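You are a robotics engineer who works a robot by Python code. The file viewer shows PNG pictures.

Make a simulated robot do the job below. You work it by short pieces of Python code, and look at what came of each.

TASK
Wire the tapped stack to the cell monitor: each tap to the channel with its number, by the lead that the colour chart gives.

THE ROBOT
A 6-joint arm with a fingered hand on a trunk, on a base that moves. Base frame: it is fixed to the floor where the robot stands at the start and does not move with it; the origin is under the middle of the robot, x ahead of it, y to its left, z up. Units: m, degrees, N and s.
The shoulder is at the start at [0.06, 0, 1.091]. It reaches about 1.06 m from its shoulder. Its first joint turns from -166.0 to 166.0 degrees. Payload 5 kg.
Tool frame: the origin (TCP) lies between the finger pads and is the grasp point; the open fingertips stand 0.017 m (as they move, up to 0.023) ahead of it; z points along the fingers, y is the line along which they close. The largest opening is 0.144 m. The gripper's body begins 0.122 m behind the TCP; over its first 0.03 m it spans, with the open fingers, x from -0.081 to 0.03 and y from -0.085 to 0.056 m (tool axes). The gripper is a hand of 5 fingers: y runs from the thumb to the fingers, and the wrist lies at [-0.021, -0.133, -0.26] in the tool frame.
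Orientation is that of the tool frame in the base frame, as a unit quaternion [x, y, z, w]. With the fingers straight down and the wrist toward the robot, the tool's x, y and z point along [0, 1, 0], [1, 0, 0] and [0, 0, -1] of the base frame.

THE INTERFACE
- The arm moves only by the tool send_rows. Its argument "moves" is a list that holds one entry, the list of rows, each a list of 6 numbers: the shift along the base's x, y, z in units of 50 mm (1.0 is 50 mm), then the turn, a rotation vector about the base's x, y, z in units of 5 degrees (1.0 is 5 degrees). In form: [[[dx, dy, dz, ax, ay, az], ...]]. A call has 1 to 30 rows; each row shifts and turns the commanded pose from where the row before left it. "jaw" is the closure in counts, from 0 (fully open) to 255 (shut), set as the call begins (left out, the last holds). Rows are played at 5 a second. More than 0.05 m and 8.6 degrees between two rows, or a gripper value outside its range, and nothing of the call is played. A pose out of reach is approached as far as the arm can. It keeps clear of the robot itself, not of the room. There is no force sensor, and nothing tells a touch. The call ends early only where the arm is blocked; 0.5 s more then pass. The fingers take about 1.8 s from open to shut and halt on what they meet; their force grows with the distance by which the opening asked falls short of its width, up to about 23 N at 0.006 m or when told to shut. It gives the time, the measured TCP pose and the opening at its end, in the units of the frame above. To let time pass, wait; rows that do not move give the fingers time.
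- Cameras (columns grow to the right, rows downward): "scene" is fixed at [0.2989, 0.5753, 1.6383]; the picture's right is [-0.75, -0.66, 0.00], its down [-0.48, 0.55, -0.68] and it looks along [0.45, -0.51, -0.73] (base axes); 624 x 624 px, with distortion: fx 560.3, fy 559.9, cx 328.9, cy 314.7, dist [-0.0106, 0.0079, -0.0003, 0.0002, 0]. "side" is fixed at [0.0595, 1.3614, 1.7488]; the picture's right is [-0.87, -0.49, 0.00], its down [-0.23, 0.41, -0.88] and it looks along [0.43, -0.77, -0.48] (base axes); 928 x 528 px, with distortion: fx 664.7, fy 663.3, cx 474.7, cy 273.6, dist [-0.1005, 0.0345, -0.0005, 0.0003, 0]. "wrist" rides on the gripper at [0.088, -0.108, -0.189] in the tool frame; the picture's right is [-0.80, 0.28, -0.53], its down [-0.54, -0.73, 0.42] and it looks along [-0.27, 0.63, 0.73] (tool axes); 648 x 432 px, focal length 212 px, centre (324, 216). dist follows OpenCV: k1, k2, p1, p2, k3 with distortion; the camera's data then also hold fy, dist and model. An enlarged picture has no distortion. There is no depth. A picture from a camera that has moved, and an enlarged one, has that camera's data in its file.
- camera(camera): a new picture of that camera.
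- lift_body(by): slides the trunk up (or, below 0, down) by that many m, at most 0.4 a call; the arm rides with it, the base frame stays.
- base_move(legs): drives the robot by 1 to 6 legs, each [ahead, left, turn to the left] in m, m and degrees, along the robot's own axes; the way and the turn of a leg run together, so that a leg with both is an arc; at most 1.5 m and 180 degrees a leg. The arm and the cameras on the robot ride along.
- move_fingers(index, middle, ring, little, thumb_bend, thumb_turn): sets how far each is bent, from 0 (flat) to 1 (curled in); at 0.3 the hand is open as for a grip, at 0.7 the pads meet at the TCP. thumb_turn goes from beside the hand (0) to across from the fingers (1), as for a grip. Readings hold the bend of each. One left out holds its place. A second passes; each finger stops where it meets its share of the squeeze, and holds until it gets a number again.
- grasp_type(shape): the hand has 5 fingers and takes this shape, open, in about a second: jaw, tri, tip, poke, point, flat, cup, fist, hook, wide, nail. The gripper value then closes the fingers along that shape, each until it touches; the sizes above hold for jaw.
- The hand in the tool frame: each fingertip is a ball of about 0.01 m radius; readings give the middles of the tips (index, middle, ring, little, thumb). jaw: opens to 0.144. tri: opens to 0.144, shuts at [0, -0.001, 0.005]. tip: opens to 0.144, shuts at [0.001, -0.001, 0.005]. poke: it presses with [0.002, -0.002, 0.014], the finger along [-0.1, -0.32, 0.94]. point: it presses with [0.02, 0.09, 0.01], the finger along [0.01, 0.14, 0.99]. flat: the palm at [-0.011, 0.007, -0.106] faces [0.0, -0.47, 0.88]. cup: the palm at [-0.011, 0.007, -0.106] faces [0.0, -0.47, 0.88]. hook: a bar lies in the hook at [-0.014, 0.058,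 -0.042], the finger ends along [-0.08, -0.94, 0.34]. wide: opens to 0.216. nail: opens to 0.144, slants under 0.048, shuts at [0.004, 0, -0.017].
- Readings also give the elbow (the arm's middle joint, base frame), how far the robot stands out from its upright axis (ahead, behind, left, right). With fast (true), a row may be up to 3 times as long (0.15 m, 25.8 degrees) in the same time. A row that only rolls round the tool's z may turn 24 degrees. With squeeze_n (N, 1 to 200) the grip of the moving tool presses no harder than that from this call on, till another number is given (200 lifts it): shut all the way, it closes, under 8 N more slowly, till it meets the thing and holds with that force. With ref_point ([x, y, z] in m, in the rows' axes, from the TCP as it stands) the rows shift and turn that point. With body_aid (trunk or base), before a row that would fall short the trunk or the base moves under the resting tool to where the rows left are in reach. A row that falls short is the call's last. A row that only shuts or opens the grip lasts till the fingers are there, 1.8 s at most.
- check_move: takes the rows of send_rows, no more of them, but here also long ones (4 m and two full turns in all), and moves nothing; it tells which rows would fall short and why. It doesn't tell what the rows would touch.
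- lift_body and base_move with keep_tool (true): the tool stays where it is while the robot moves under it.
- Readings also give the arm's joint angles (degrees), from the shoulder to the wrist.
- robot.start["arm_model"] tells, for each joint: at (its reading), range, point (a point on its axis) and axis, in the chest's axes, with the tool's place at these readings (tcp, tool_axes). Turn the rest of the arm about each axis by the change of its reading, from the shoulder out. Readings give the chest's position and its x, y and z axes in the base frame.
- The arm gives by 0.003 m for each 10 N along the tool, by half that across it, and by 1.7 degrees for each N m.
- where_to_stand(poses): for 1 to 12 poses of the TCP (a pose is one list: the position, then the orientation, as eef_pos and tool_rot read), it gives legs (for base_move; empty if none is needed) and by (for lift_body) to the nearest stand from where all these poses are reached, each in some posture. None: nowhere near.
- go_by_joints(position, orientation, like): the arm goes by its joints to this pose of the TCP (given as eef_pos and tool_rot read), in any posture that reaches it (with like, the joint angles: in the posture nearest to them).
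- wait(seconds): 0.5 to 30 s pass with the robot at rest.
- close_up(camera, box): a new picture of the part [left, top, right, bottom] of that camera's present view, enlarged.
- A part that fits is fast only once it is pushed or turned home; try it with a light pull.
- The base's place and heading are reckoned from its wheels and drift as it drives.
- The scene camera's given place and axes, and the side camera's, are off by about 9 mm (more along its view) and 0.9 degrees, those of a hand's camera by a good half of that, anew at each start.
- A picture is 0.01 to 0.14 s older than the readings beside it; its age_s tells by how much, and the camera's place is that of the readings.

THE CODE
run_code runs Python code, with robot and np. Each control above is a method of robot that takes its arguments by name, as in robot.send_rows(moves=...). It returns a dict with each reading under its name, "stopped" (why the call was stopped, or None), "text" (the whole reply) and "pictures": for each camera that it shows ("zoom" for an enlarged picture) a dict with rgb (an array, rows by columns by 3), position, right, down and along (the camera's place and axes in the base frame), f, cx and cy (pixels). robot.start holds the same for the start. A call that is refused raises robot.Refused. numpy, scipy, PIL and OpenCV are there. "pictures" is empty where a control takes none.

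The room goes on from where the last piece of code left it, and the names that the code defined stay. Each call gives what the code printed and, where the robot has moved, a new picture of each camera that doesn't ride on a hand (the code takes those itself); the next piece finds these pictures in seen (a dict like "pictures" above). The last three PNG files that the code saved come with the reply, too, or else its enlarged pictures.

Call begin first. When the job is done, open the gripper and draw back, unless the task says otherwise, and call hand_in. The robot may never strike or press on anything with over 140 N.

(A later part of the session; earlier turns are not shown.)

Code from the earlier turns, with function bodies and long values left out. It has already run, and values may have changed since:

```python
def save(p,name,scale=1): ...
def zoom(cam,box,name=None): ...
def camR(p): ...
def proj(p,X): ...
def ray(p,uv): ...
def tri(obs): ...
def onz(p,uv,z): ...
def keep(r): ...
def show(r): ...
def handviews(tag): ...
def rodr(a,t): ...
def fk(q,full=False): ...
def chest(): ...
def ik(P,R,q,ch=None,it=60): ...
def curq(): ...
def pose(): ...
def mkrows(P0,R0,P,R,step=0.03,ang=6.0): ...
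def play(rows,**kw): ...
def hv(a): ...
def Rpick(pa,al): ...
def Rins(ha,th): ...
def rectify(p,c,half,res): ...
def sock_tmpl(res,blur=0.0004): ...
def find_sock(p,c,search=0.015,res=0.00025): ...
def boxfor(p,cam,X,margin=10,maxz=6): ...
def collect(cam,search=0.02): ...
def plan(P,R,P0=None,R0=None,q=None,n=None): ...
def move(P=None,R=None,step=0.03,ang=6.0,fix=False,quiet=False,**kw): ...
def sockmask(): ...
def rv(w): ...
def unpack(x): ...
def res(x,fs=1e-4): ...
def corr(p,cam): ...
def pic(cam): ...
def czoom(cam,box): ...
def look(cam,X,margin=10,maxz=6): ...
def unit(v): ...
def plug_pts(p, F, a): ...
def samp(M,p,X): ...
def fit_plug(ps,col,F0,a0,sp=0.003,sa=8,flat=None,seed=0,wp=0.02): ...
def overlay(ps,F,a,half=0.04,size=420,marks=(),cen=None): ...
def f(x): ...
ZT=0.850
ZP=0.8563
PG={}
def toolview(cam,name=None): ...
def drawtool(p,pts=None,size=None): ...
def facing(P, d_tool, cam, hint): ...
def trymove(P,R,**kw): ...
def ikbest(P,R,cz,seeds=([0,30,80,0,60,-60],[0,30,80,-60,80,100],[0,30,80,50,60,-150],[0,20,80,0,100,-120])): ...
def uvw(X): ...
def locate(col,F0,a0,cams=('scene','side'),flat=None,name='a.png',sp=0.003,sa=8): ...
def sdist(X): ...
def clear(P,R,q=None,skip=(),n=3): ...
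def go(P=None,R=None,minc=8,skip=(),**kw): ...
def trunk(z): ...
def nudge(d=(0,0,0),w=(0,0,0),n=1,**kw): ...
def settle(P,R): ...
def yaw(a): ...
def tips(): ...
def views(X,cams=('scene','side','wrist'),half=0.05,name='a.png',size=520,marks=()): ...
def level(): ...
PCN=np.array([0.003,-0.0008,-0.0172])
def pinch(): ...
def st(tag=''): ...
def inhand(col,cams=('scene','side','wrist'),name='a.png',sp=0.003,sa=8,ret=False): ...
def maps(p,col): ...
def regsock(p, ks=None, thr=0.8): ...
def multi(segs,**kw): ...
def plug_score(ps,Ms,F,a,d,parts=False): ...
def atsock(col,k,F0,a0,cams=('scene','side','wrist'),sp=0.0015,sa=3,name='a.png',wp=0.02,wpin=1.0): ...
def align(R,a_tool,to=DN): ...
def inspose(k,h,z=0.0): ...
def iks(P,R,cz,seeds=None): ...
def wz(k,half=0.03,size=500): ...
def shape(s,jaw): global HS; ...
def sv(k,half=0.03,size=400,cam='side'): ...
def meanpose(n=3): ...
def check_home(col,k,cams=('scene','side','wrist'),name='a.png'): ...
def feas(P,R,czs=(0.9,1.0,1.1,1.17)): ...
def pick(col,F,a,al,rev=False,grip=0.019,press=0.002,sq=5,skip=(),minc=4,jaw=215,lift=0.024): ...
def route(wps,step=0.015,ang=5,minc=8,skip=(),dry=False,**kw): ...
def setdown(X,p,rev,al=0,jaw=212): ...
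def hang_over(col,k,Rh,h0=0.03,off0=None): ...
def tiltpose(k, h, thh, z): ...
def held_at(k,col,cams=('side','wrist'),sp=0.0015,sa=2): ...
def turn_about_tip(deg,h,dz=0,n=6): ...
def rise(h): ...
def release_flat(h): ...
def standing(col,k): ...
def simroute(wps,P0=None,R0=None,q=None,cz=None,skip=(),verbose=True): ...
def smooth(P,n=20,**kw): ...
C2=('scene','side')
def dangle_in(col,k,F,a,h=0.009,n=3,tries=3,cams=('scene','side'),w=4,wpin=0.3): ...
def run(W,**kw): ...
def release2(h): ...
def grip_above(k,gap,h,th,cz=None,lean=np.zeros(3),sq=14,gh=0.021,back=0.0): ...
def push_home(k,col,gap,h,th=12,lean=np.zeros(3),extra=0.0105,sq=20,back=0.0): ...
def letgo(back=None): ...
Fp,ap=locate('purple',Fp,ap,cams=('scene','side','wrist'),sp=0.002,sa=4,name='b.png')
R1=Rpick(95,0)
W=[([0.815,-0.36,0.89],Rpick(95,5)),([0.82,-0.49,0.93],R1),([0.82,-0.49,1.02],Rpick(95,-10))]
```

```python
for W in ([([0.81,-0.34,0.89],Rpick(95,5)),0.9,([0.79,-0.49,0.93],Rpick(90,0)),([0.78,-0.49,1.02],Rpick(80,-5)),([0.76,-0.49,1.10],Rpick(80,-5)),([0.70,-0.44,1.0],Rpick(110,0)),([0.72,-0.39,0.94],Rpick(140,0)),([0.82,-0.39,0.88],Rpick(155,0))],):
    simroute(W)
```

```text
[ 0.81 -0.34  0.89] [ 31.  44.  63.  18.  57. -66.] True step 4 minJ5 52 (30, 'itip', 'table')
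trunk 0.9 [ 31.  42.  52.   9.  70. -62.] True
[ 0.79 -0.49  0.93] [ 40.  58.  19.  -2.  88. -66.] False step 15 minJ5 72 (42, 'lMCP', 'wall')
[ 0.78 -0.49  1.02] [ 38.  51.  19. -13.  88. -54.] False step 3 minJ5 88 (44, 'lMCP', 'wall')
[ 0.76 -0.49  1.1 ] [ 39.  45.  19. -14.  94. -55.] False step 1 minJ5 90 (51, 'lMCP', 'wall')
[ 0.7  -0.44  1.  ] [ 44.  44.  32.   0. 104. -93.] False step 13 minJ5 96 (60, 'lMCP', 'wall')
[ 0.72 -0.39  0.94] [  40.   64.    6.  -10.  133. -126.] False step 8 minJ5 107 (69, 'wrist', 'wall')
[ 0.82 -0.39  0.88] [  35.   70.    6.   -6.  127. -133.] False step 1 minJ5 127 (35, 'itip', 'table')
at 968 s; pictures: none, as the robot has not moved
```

```python
for X in ([0.70,-0.40],[0.74,-0.40],[0.78,-0.39],[0.70,-0.28],[0.74,-0.28]):
    for hd in (-70,-55,-40,-20):
        R1=Rpick(hd+180,5);P1=np.r_[X,ZT+0.012]-R1@PCN;R2=Rpick(hd,31);P2=np.r_[X,ZT+0.012]-R2@PCN
        print(X,hd,feas(P1,R1,(1.0,1.1)),clear(P1,R1,skip=('table',),n=1),'|',feas(P2,R2,(1.0,1.1)),clear(P2,R2,skip=('table',),n=1))
simroute([([0.81,-0.34,0.89],Rpick(95,0)),1.0,([0.79,-0.48,0.95],Rpick(90,-20)),([0.76,-0.48,1.02],Rpick(90,-25)),([0.74,-0.48,1.10],Rpick(90,-30))])
```

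```text
[0.7, -0.4] -70 (1.0, [42, 43, 71, 23, 68, -99]) [(93, 'wrist', 'wall')] | (1.0, [15, 52, 61, -77, 107, 132]) [(48, 'wrist', 'lid')]
[0.7, -0.4] -55 (1.0, [42, 50, 59, 15, 84, -113]) [(66, 'wrist', 'wall')] | (1.0, [15, 43, 77, -75, 88, 136]) [(76, 'wrist', 'M5')]
[0.7, -0.4] -40 (1.0, [42, 59, 44, 5, 103, -127]) [(45, 'wrist', 'wall')] | (1.0, [16, 36, 90, -76, 71, 138]) [(74, 'wrist', 'M4')]
[0.7, -0.4] -20 None [(31, 'wrist', 'wall')] | (1.0, [20, 28, 102, -79, 48, 139]) [(95, 'wrist', 'M4')]
[0.74, -0.4] -70 (1.0, [40, 48, 61, 20, 70, -95]) [(89, 'wrist', 'wall')] | (1.0, [14, 61, 45, -81, 116, 123]) [(29, 'wrist', 'lid')]
[0.74, -0.4] -55 (1.0, [40, 57, 47, 13, 88, -109]) [(62, 'wrist', 'wall')] | (1.0, [14, 50, 66, -76, 93, 131]) [(53, 'wrist', 'lid')]
[0.74, -0.4] -40 (1.1, [40, 76, 26, 6, 101, -125]) [(41, 'wrist', 'wall')] | (1.0, [15, 41, 80, -75, 74, 133]) [(77, 'wrist', 'M5')]
[0.74, -0.4] -20 None [(27, 'wrist', 'wall')] | (1.0, [18, 33, 94, -77, 51, 134]) [(84, 'wrist', 'M4')]
[0.78, -0.39] -70 (1.0, [38, 54, 52, 18, 73, -90]) [(96, 'wrist', 'wall')] | None [(25, 'wrist', 'lid')]
[0.78, -0.39] -55 (1.0, [38, 66, 30, 9, 94, -105]) [(68, 'wrist', 'wall')] | (1.0, [12, 58, 52, -77, 100, 124]) [(31, 'wrist', 'lid')]
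[0.78, -0.39] -40 None [(48, 'wrist', 'wall')] | (1.0, [13, 47, 70, -74, 79, 129]) [(60, 'wrist', 'lid')]
[0.78, -0.39] -20 None [(34, 'wrist', 'wall')] | (1.0, [16, 38, 86, -74, 54, 130]) [(79, 'wrist', 'M4')]
[0.7, -0.28] -70 (1.0, [34, 31, 90, 31, 55, -95]) [(56, 'iPIP', 'monitor')] | (1.0, [5, 49, 68, -75, 112, 138]) [(-21, 'ulnar', 'M4')]
[0.7, -0.28] -55 (1.0, [34, 36, 82, 24, 70, -108]) [(42, 'iPIP', 'monitor')] | (1.0, [4, 40, 82, -74, 95, 141]) [(4, 'ulnar', 'M4')]
[0.7, -0.28] -40 (1.0, [34, 43, 72, 15, 84, -121]) [(29, 'iPIP', 'monitor')] | (1.0, [4, 33, 95, -75, 79, 143]) [(9, 'tMCP', 'monitor')]
[0.7, -0.28] -20 (1.0, [32, 51, 56, 2, 105, -140]) [(17, 'iPIP', 'monitor')] | (1.0, [7, 24, 108, -80, 57, 144]) [(2, 'tMCP', 'monitor')]
[0.74, -0.28] -70 (1.0, [32, 36, 82, 28, 57, -90]) [(61, 'iMCP', 'lid')] | (1.0, [4, 57, 53, -80, 120, 130]) [(-7, 'ulnar', 'M5')]
[0.74, -0.28] -55 (1.0, [32, 42, 72, 22, 72, -105]) [(52, 'iPIP', 'monitor')] | (1.0, [4, 47, 71, -75, 100, 136]) [(-7, 'ulnar', 'M4')]
[0.74, -0.28] -40 (1.0, [32, 49, 61, 14, 87, -118]) [(37, 'iPIP', 'monitor')] | (1.0, [4, 38, 85, -75, 82, 139]) [(9, 'ulnar', 'M4')]
[0.74, -0.28] -20 (1.0, [31, 61, 40, -1, 112, -138]) [(21, 'iPIP', 'monitor')] | (1.0, [7, 30, 100, -78, 59, 140]) [(5, 'tMCP', 'monitor')]
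[ 0.81 -0.34  0.89] [ 30.  41.  67.  16.  51. -64.] True step 3 minJ5 50 (30, 'itip', 'table')
trunk 1.0 [ 30.  41.  67.  16.  51. -64.] True
[ 0.79 -0.48  0.95] [ 34.  39.  62.  -2.  43. -57.] True step 3 minJ5 43 (53, 'itip', 'table')
[ 0.76 -0.48  1.02] [ 33.  31.  67.  -7.  45. -55.] True step 3 minJ5 44 (91, 'lPIP', 'wall')
[ 0.74 -0.48  1.1 ] [ 33.  26.  65. -14.  50. -55.] True step 2 minJ5 46 (100, 'lPIP', 'wall')
at 968 s; pictures: none, as the robot has not moved
```

```python
run([([0.812,-0.34,0.89],Rpick(95,0)),([0.81,-0.48,0.95],Rpick(90,-22)),([0.80,-0.49,1.02],Rpick(90,-28)),([0.79,-0.49,1.08],Rpick(90,-32))],step=0.012);st()
_=views(np.array([0.79,-0.2,0.9]),cams=C2,half=0.2,name='b.png',size=800)
```

```text
pinch [ 0.787  -0.4795  1.0903] h 238.4 242.2 w 0.0032 [0.0049, 0.0102, -0.0147] [0.0033, -0.0171, -0.0182] cmd-meas [-0.5  1.7  1.5] [-0.1 -0.1 -0.1]
at 975 s; pictures: scene, side, b.png
```

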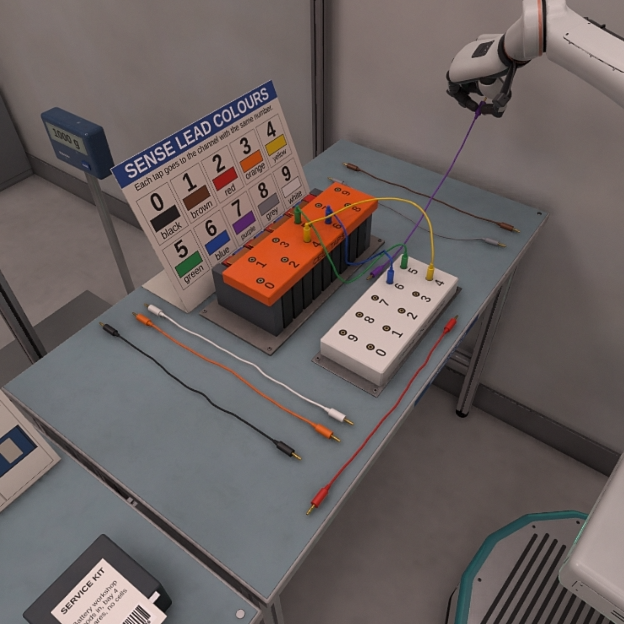

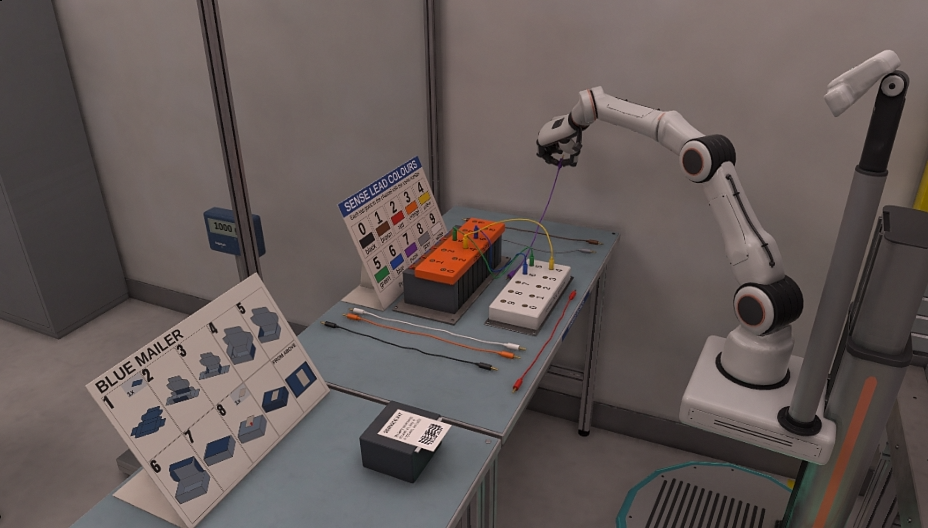

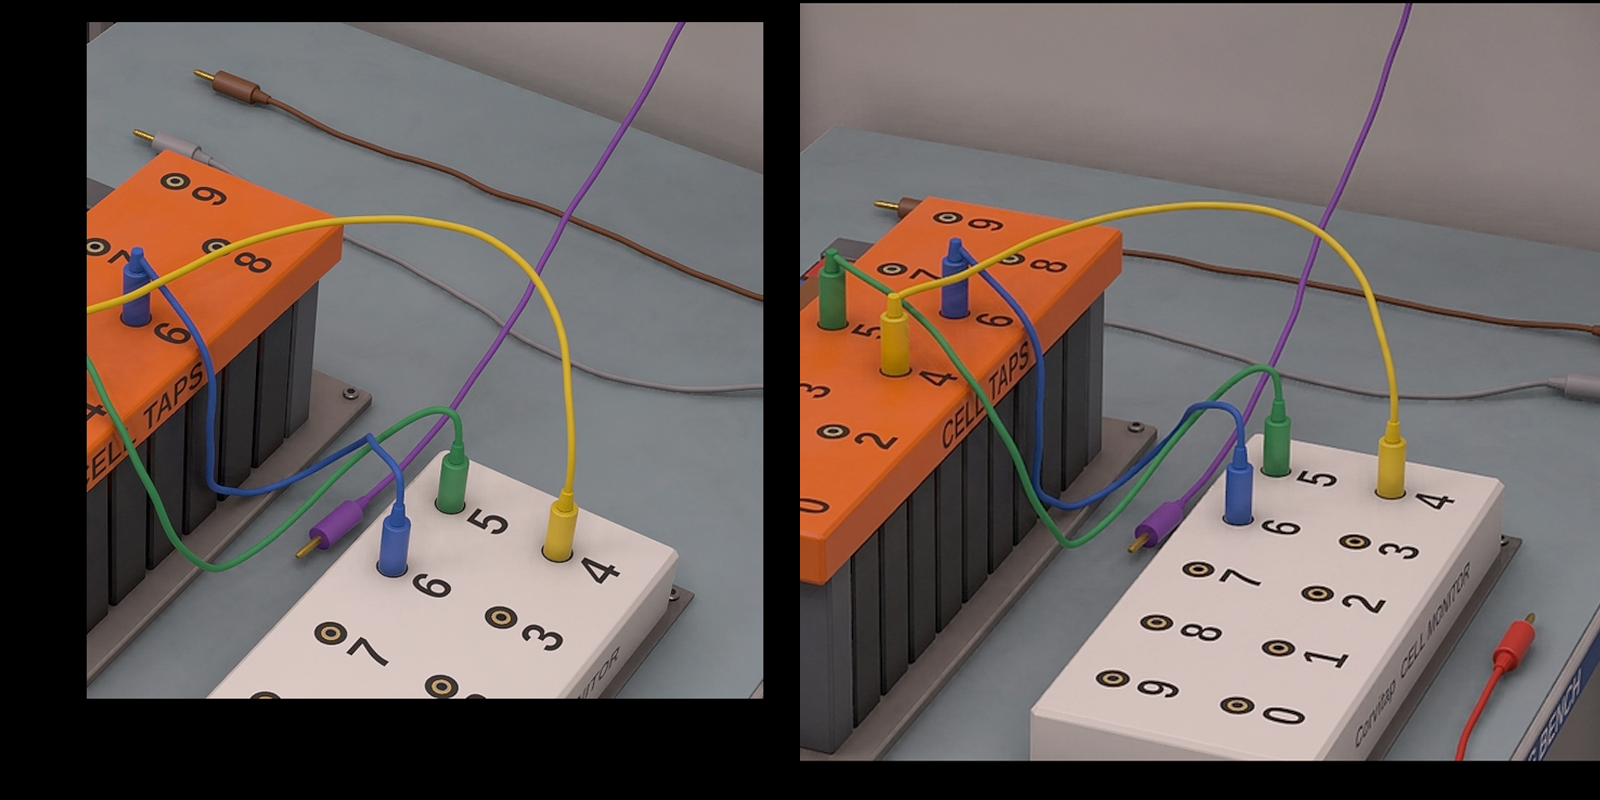

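```python
run([([0.79,-0.495,1.18],Rpick(90,-40))],step=0.012);st()
v=views(np.array([0.79,-0.25,0.88]),cams=C2,half=0.12,name=None,size=500)
v2=views(pinch(),cams=('scene','side','wrist'),half=0.06,name=None,size=333)
save(np.vstack([v[:,:999],v2]),'b.png')
```

```text
pinch [ 0.7855 -0.4847  1.1887] h 336.8 340.6 w 0.0032 [0.0049, 0.0102, -0.0147] [0.0033, -0.0171, -0.0182] cmd-meas [1.1 3.4 1.3] [-0.2 -0.2  0.1]
at 978 s; pictures: scene, side, b.png
```

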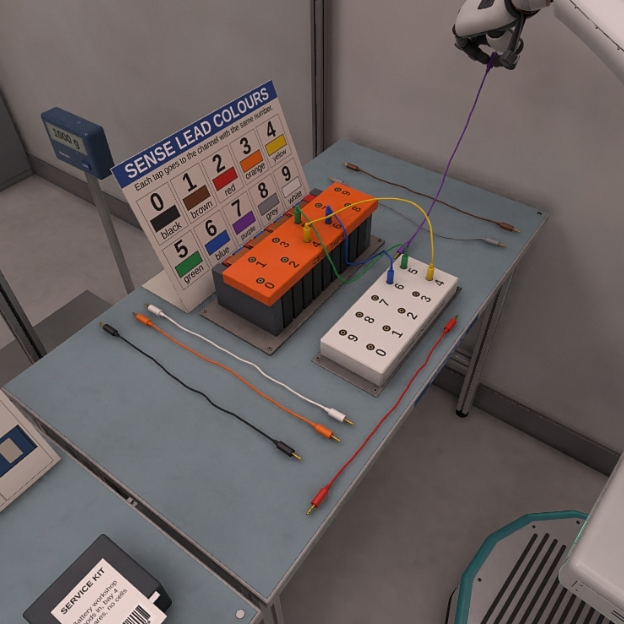

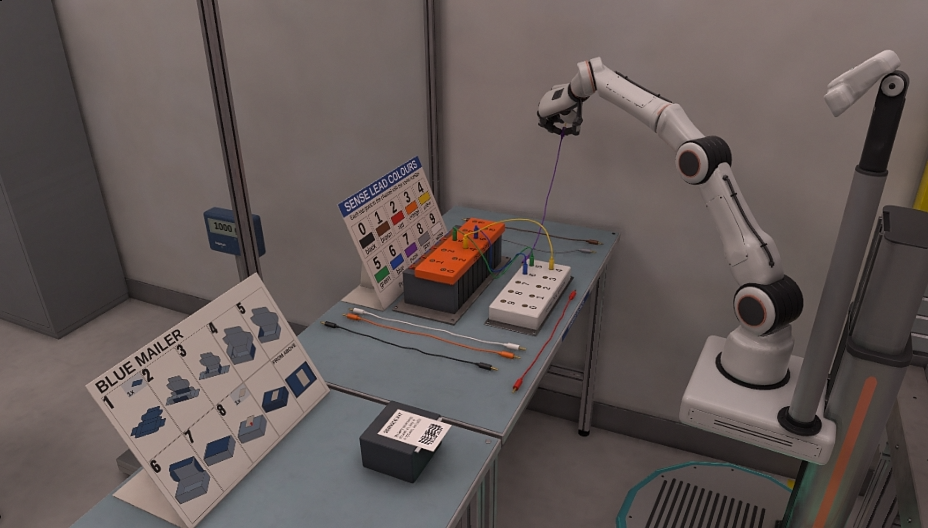

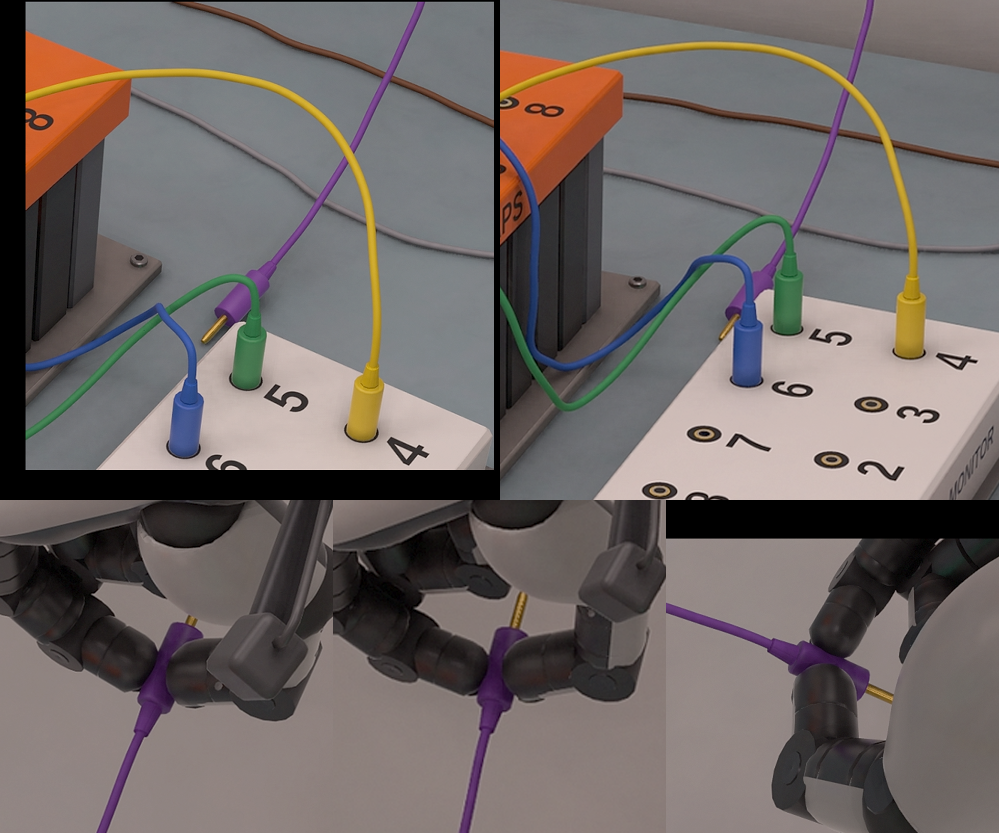

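```python
run([([0.74,-0.46,1.08],Rpick(100,-25)),([0.70,-0.40,0.98],Rpick(120,-10)),([0.73,-0.39,0.91],Rpick(125,5))],step=0.012);st()
_=views(np.array([0.74,-0.3,0.88]),cams=C2,half=0.16,name='b.png',size=700)
```

```text
pinch [ 0.7254 -0.3909  0.9265] h 75.4 77.6 w 0.0038 [0.0052, 0.0096, -0.0154] [0.0015, -0.0168, -0.0179] cmd-meas [0.6 0.4 0.4] [0.1 0.1 0.2]
at 984 s; pictures: scene, side, b.png
```

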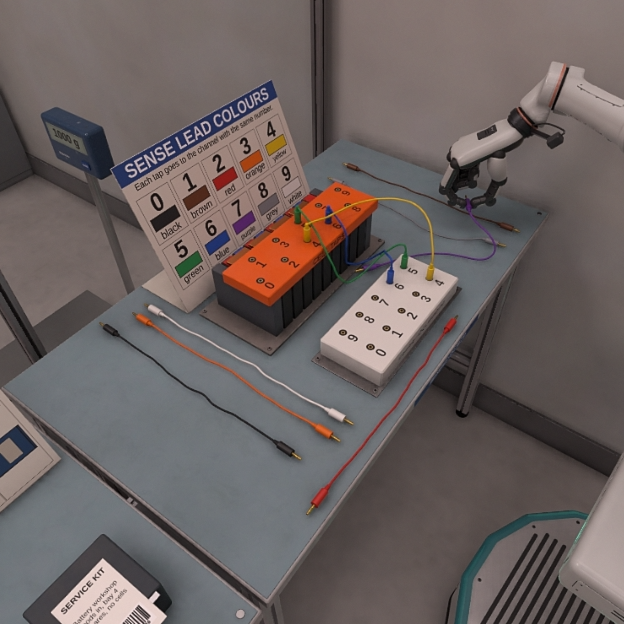

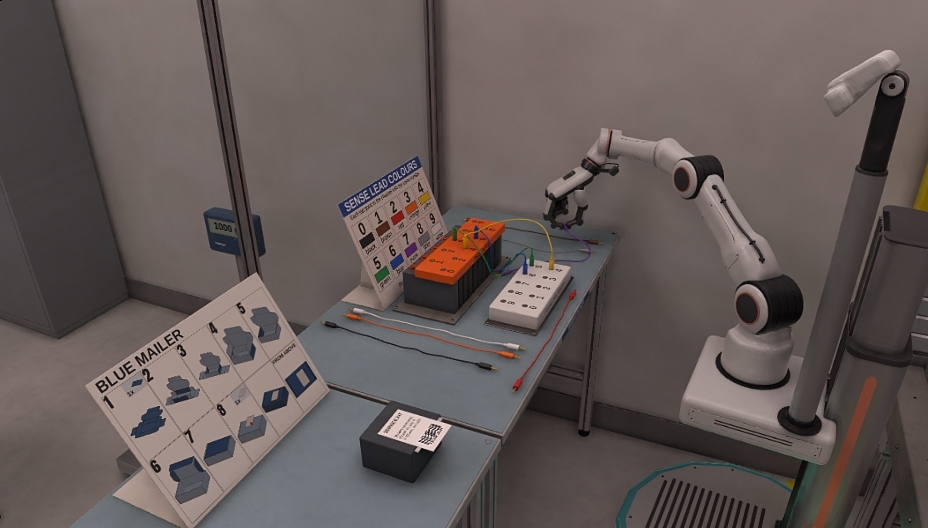

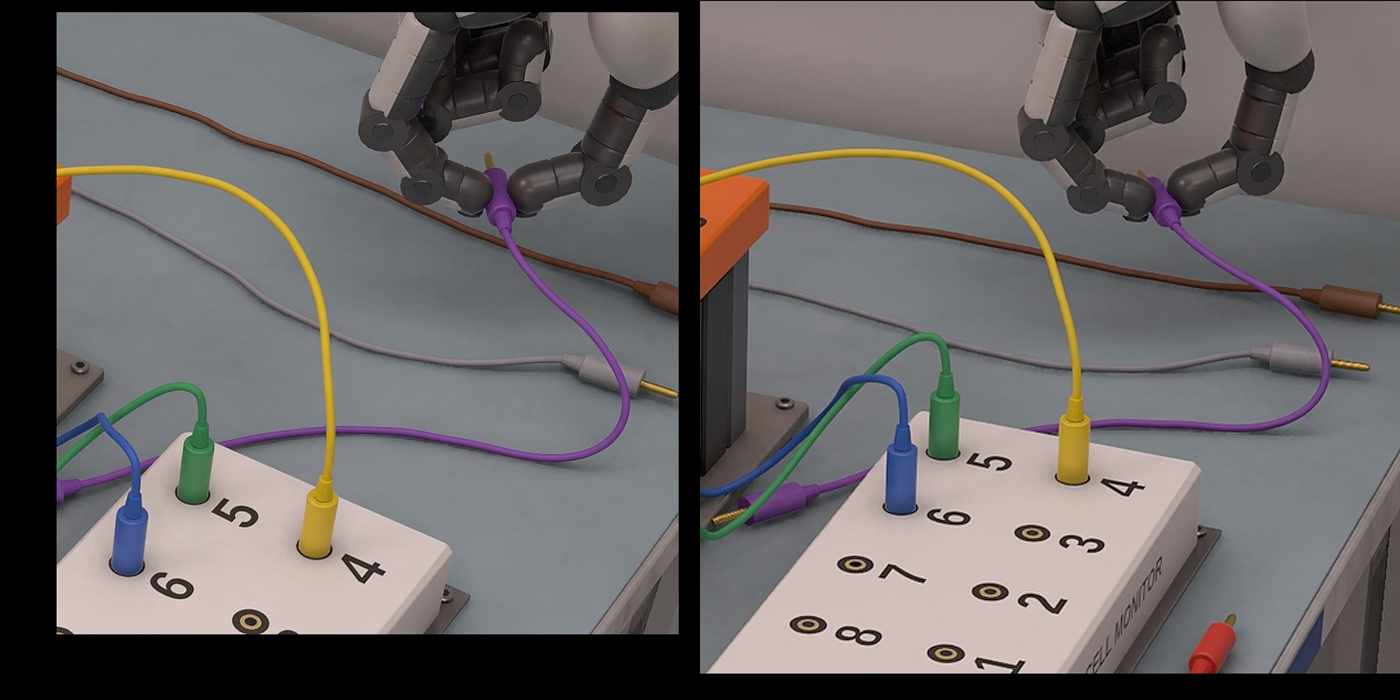

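```python
v1=views(pinch(),half=0.05,name=None,size=450)
run([([0.73,-0.39,0.91],Rpick(85,5))])
v2=views(pinch(),half=0.05,name=None,size=450)
save(np.vstack([v1,v2]),'b.png');st()
```

```text
pinch [ 0.7263 -0.3874  0.9246] h 73.6 75.6 w 0.003 [0.0048, 0.0097, -0.0151] [0.0027, -0.0174, -0.0173] cmd-meas [ 0.1 -0.1  1.9] [-0.6 -0.1 -0.1]
at 986 s; pictures: scene, side, b.png
```

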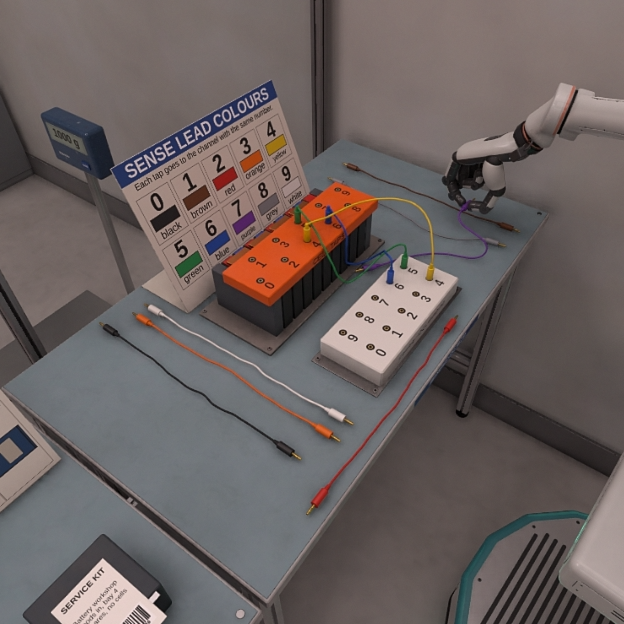

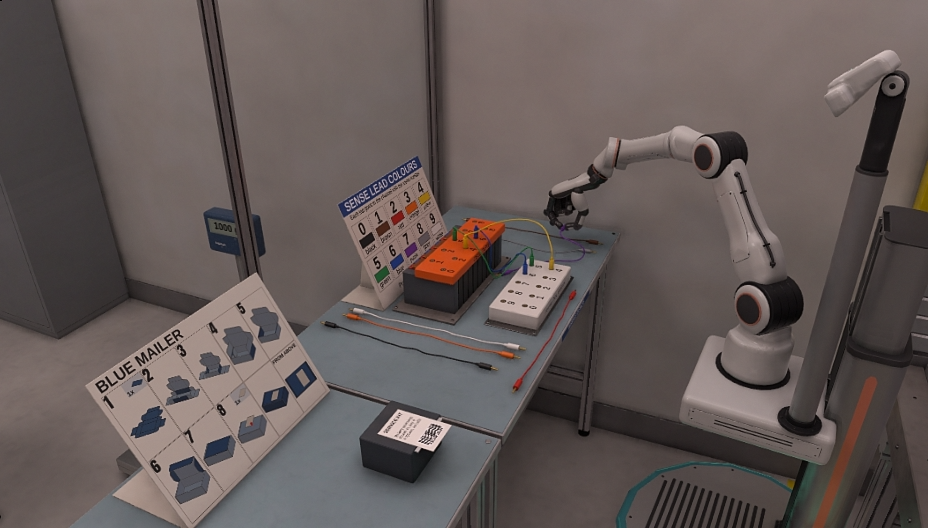

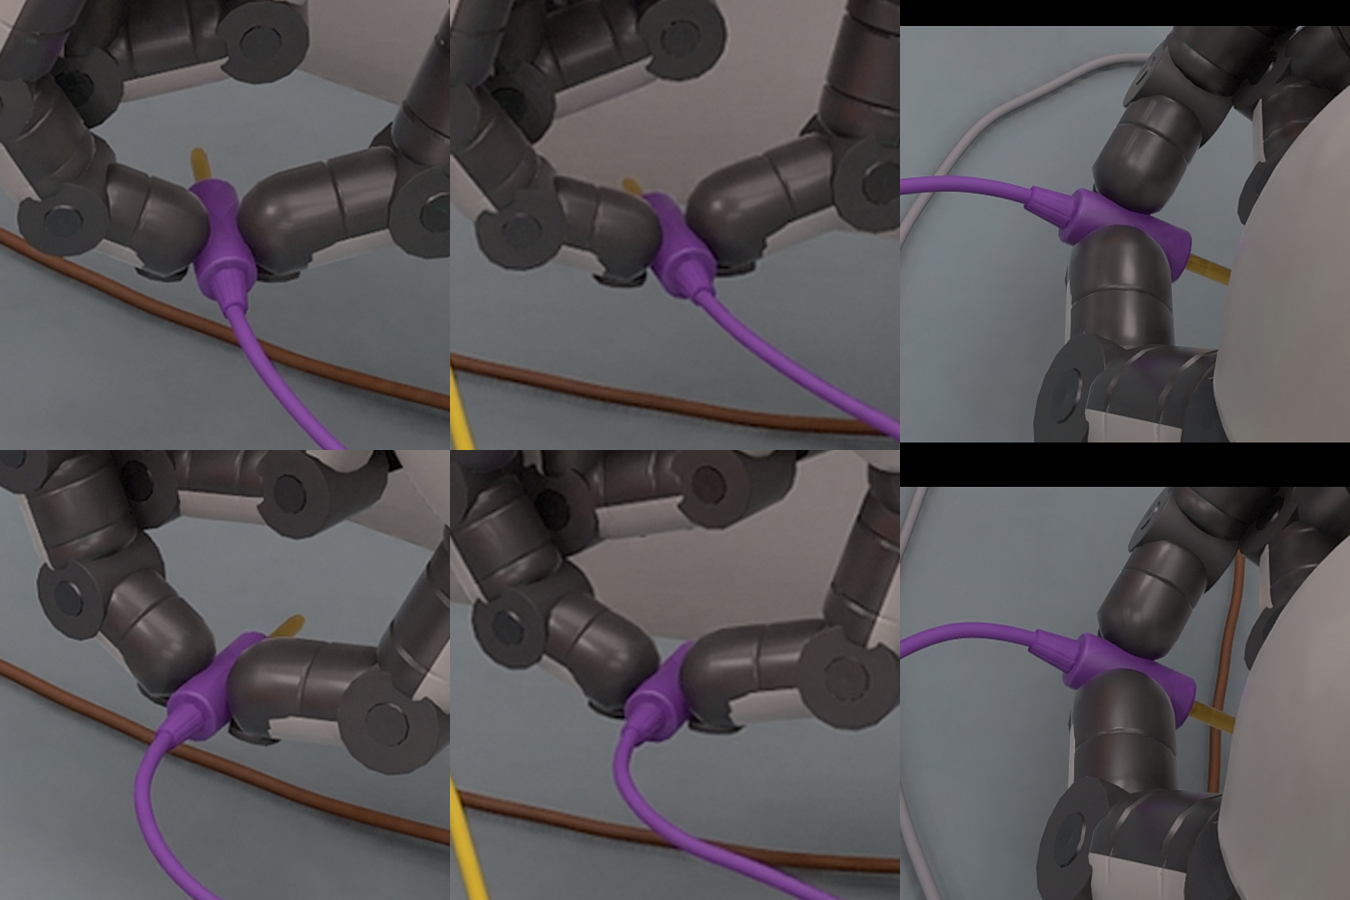

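```python
run([([0.74,-0.40,0.90],Rpick(128,6))])
setdown([0.745,-0.402],-52,True,al=7,jaw=215)
run([([0.74,-0.40,0.99],Rpick(110,0))],step=0.02)
Fp,ap=locate('purple',np.array([0.745,-0.402,ZP])+0.016*hv(-52),hv(-52),cams=('scene','side','wrist'),sp=0.004,sa=10)
R2=Rpick(yaw(ap),31);P2=Fp-0.02*ap-R2@PCN
simroute([([0.74,-0.40,1.02],Rpick(50,0)),([0.74,-0.40,1.02],Rpick(-10,15)),(P2+[0,0,0.08],R2),(P2+[0,0,0.005],R2)],skip=('table',))
```

```text
set pinch [ 0.7417 -0.4029  0.8625] h 11.6 13.5 w 0.003 [0.0048, 0.0097, -0.0151] [0.0027, -0.0174, -0.0173] cmd-meas [0.2 1.3 1.6] [ 0.  -0.2  0. ]
purple F [ 0.7567 -0.415   0.8567] yaw -24.2 elev -4.8 [(0.74, 0.84), (0.63, 0.78), (0.62, 0.78)]
[ 0.74 -0.4   1.02] [ 29.  25.  74. -24.  52.   3.] True step 7 minJ5 50 (121, 'wrist', 'wall')
[ 0.74 -0.4   1.02] [ 20.  28.  72. -60.  76.  76.] True step 6 minJ5 52 (139, 'lMCP', 'wall')
[ 0.744 -0.41   0.922] [ 18.  29.  89. -72.  60. 123.] True step 10 minJ5 60 (138, 'tMCP', 'lid')
[ 0.744 -0.41   0.847] [ 18.  35.  92. -76.  55. 134.] True step 4 minJ5 55 (84, 'wrist', 'M4')
at 995 s; pictures: scene, side, a.png
```

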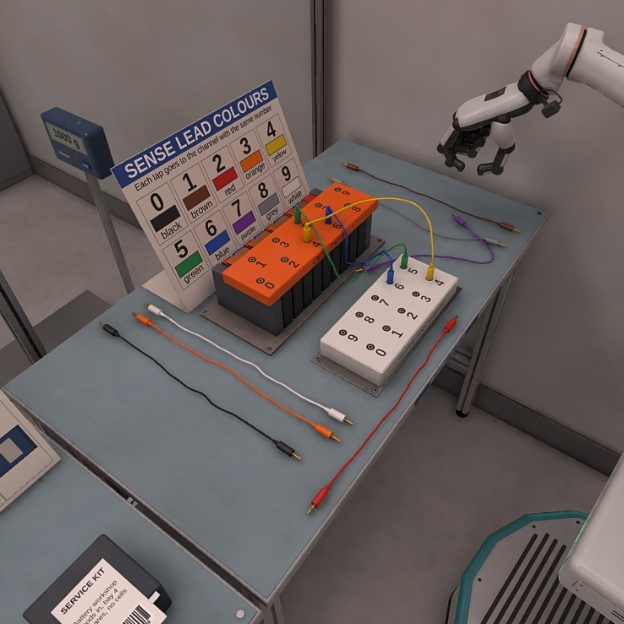

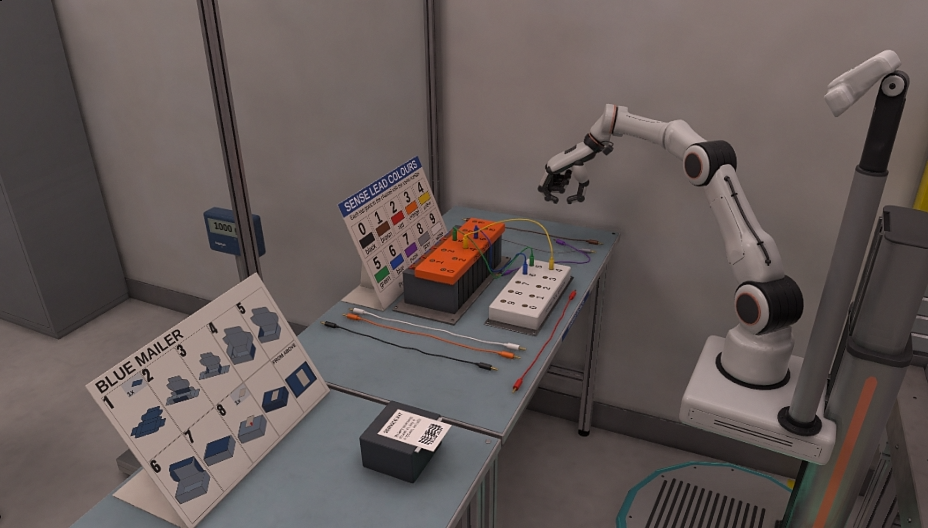

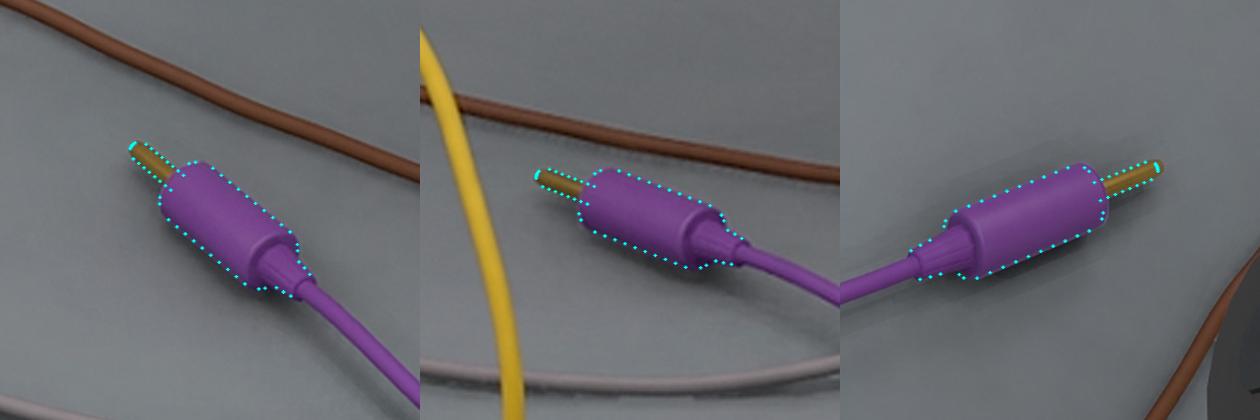

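```python
run([([0.74,-0.40,1.02],Rpick(50,0)),([0.74,-0.41,1.02],Rpick(-10,15))],step=0.025,ang=7)
pick('purple',Fp,unit(ap*[1,1,0]),31,grip=0.02)
```

```text
clear [(83, 'wrist', 'M4'), (101, 'wrist', 'M5')]
down pinch [ 0.7387 -0.4079  0.8651] h 14.5 15.8 w 0.0232 [0.0039, 0.0217, -0.0159] [0.0033, -0.0226, -0.0176] cmd-meas [ 1.3  0.2 -2.3] [-0.7 -1.1 -0.2]
shut pinch [ 0.7388 -0.4064  0.8639] h 13.3 14.5 w 0.0052 [0.0047, 0.0121, -0.0155] [0.003, -0.0159, -0.0177] cmd-meas [ 2.  -0.1 -1.1] [-0.6 -0.9 -0. ]
up pinch [ 0.7399 -0.4071  0.8845] h 33.9 35.1 w 0.0048 [0.0047, 0.0121, -0.0155] [0.003, -0.0159, -0.0177] cmd-meas [0.7 0.7 2.2] [-0.3  0.1  0.1]
inhand F [17.4 -3.  -0.8] theta 61.7 side -5.2 grip at -19.5 off [ 3.5 -0.7 -6.6] w 0.0048 [(0.02, 0.4), (0.05, 0.37), (1.13, 0.63)]
at 1009 s; pictures: scene, side, a.png
```

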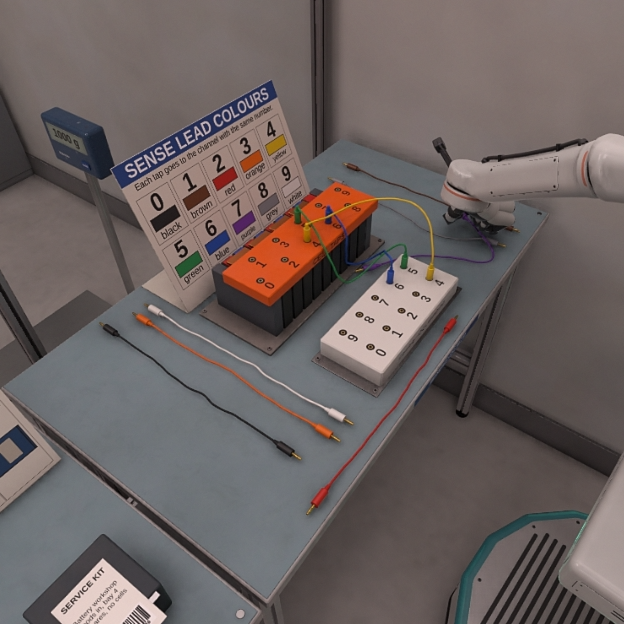

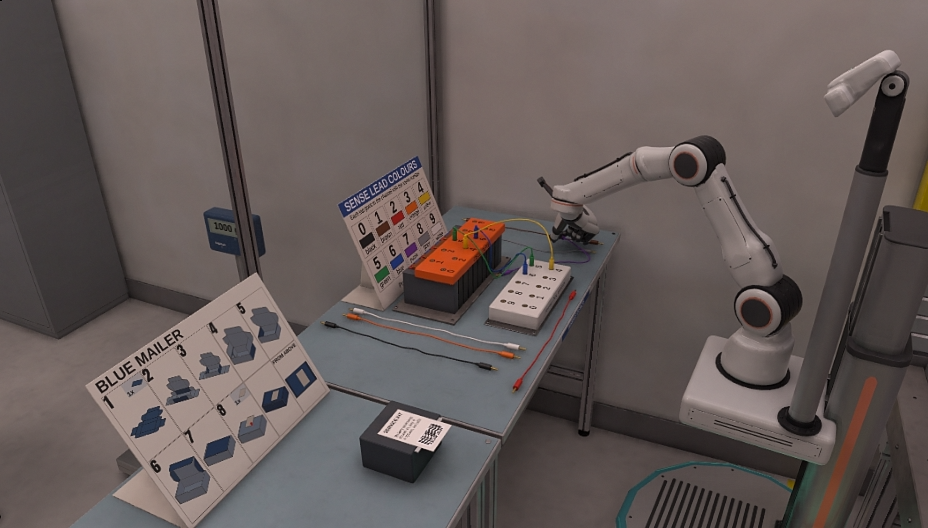

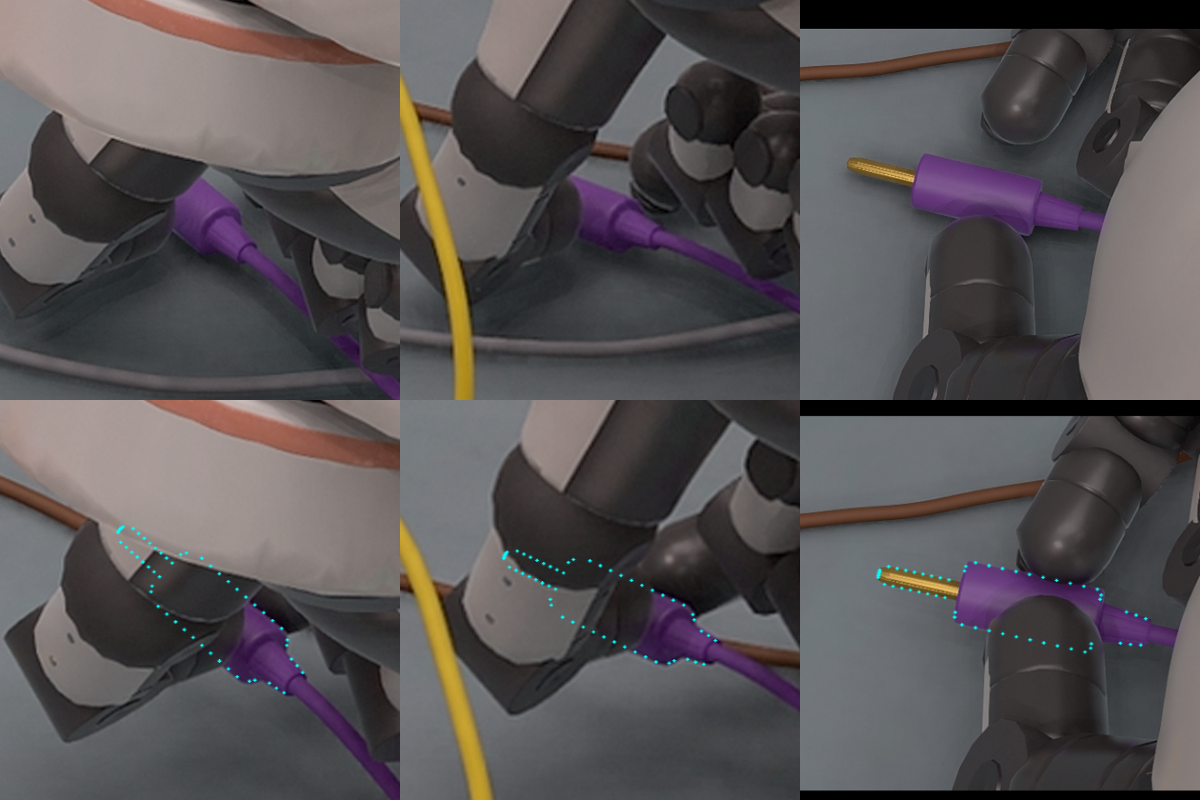

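```python
def repick_at(col,X,hd,via=()):
    Rl=Rpick(hd,31);P=np.r_[X,ZT+0.0145]-Rl@PCN
    run(list(via)+[(P+[0,0,0.025],Rl)],minc=5);go(P,Rl,step=0.005,minc=-5);st('set')
    nudge(n=2,jaw=215);nudge([0,0,0.05],n=4);keep(robot.wait(seconds=0.8))
    return locate(col,np.r_[X,ZP]+0.019*hv(hd),hv(hd),cams=('scene','side','wrist'),sp=0.005,sa=12,name='b.png')
Fp,ap=repick_at('purple',[0.885,-0.385],0,[([0.76,-0.40,0.93],Rpick(-15,31))])
```

```text
set pinch [ 0.8868 -0.3846  0.8641] h 13.3 14.9 w 0.0043 [0.0053, 0.0107, -0.0146] [0.003, -0.0159, -0.0177] cmd-meas [-0.2  1.4  0.1] [-0.2 -0.   0.3]
purple F [ 0.9049 -0.3848  0.8567] yaw 3.5 elev 0.1 [(0.78, 0.55), (0.9, 0.69), (1.03, 0.34)]
at 1018 s; pictures: scene, side, b.png
```

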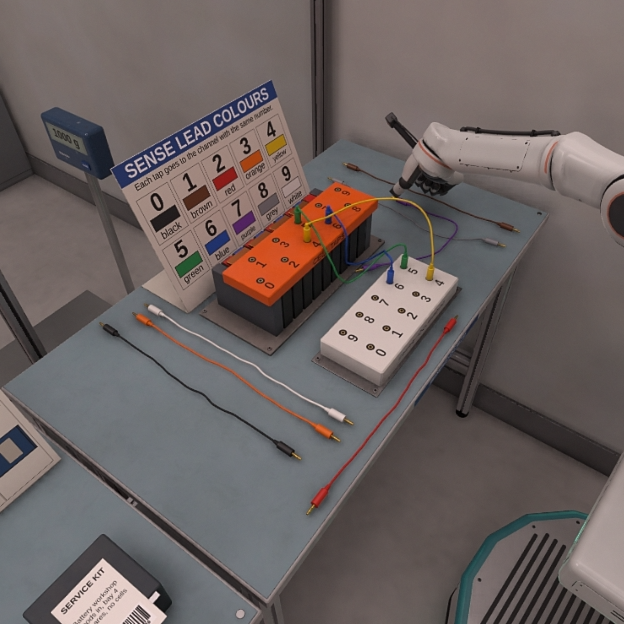

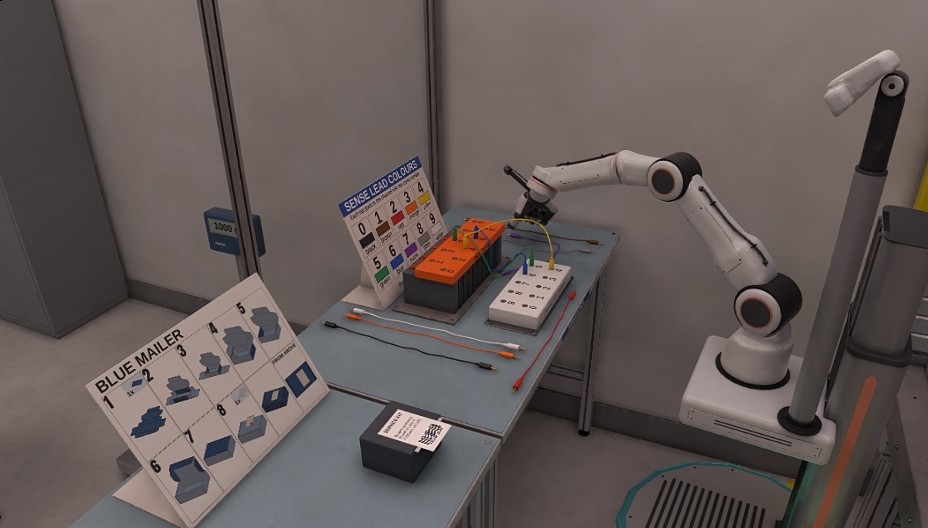

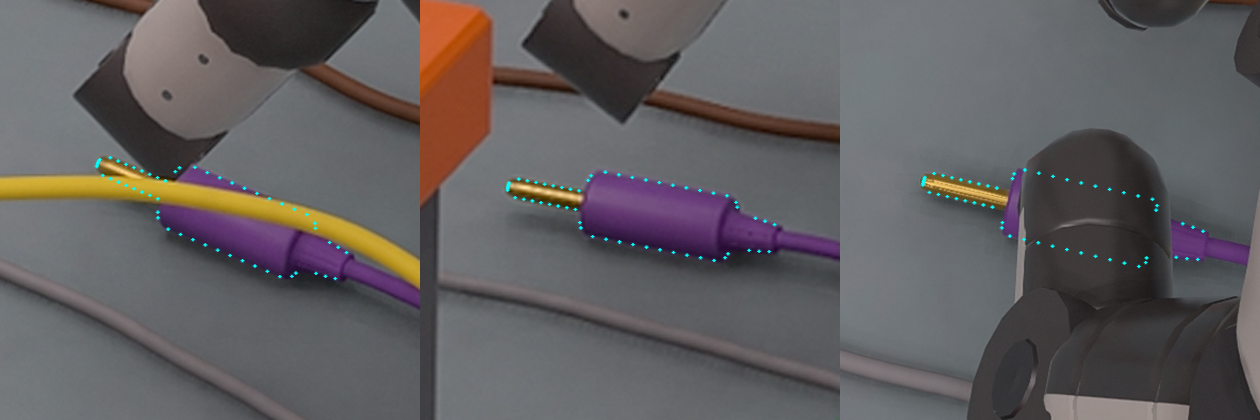

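```python
pick('purple',Fp,ap,31,grip=0.021,press=0.0025)
W=[([0.86,-0.39,0.97],Rpick(25,28)),([0.84,-0.39,1.04],Rpick(50,35)),([0.82,-0.39,1.13],Rpick(50,72)),([0.80,-0.385,1.22],Rpick(50,100))]
route(W,dry=True)
```

```text
clear [(83, 'cam', 'lid'), (89, 'wrist', 'lid')]
down pinch [ 0.8859 -0.388   0.8611] h 10.3 11.8 w 0.0233 [0.0031, 0.0224, -0.0164] [0.0027, -0.0227, -0.0183] cmd-meas [-0.5  1.2  0.7] [-0.1 -0.   0.3]
shut pinch [ 0.8867 -0.3855  0.8608] h 9.7 11.8 w 0.0132 [0.0036, 0.0141, -0.0156] [0.0044, -0.0184, -0.0175] cmd-meas [-0.1  0.7  0.9] [-0.1 -0.   0.1]
up pinch [ 0.886  -0.385   0.8842] h 33.8 34.6 w 0.0074 [0.0049, 0.012, -0.0155] [0.0023, -0.0172, -0.0179] cmd-meas [0.2 0.6 1.4] [-0.2 -0.2  0.1]
inhand F [16.6 -3.8 -4.1] theta 60.3 side -4.8 grip at -17.6 off [ 2.2 -0.3 -3.9] w 0.0074 [(0.99, 0.13), (0.87, 0.24), (1.12, 0.7)]
[ 0.86 -0.39  0.97] [ 26.  35.  72. -19.  33.  47.] (56, 'tIP', 'table')
[ 0.84 -0.39  1.04] [ 36.  37.  62.  24.  51. -16.] (98, 'lMCP', 'wall')
[ 0.82 -0.39  1.13] [ 45.  35.  72.  67.  63. -39.] (80, 'arm', 'wall')
[ 0.8   -0.385  1.22 ] [ 46.  34.  79.  90.  76. -46.] (78, 'arm', 'wall')
at 1026 s; pictures: scene, side, a.png
```

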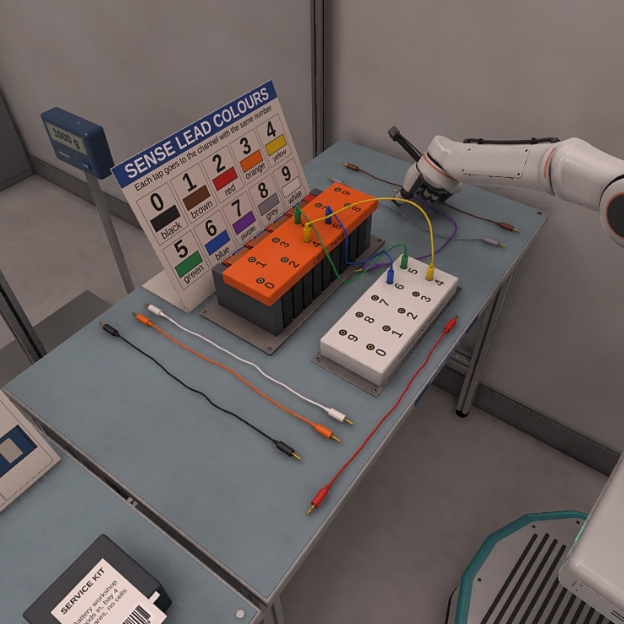

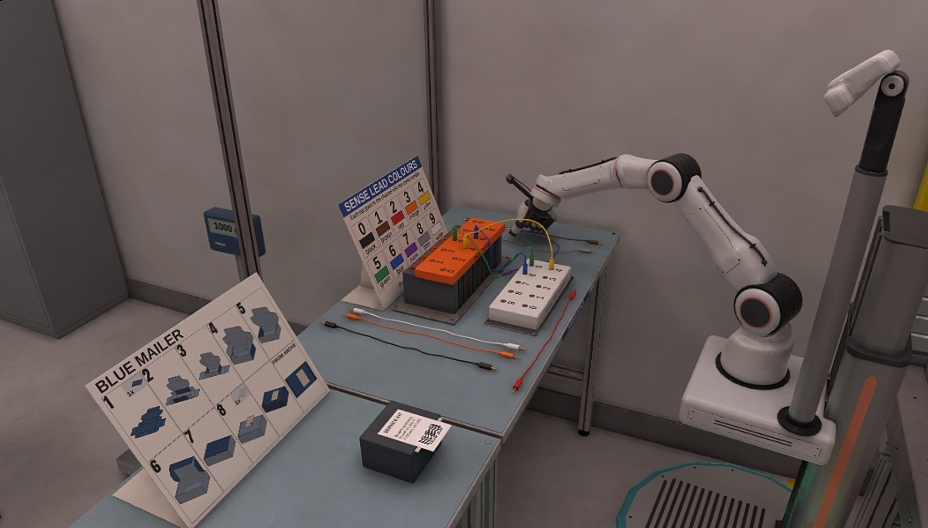

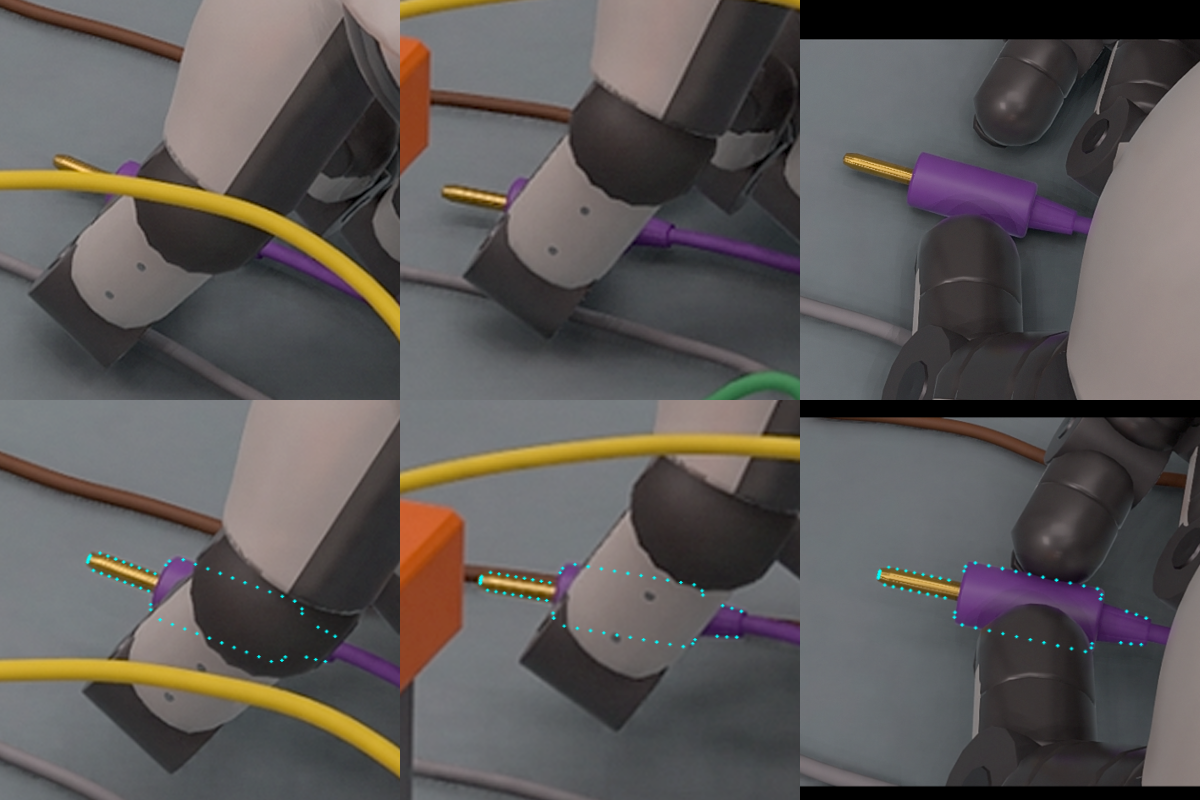

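```python
route(W,step=0.012,ang=4);st()
_=views(np.array([0.79,-0.23,0.9]),cams=C2,half=0.12,name='b.png',size=600)
```

```text
pinch [ 0.7887 -0.3982  1.2204] h 370.9 369.9 w 0.0031 [0.0048, 0.011, -0.0149] [0.0041, -0.0159, -0.0171] cmd-meas [-1.2  2.1  1.2] [-0.  -0.1  0. ]
at 1034 s; pictures: scene, side, b.png
```

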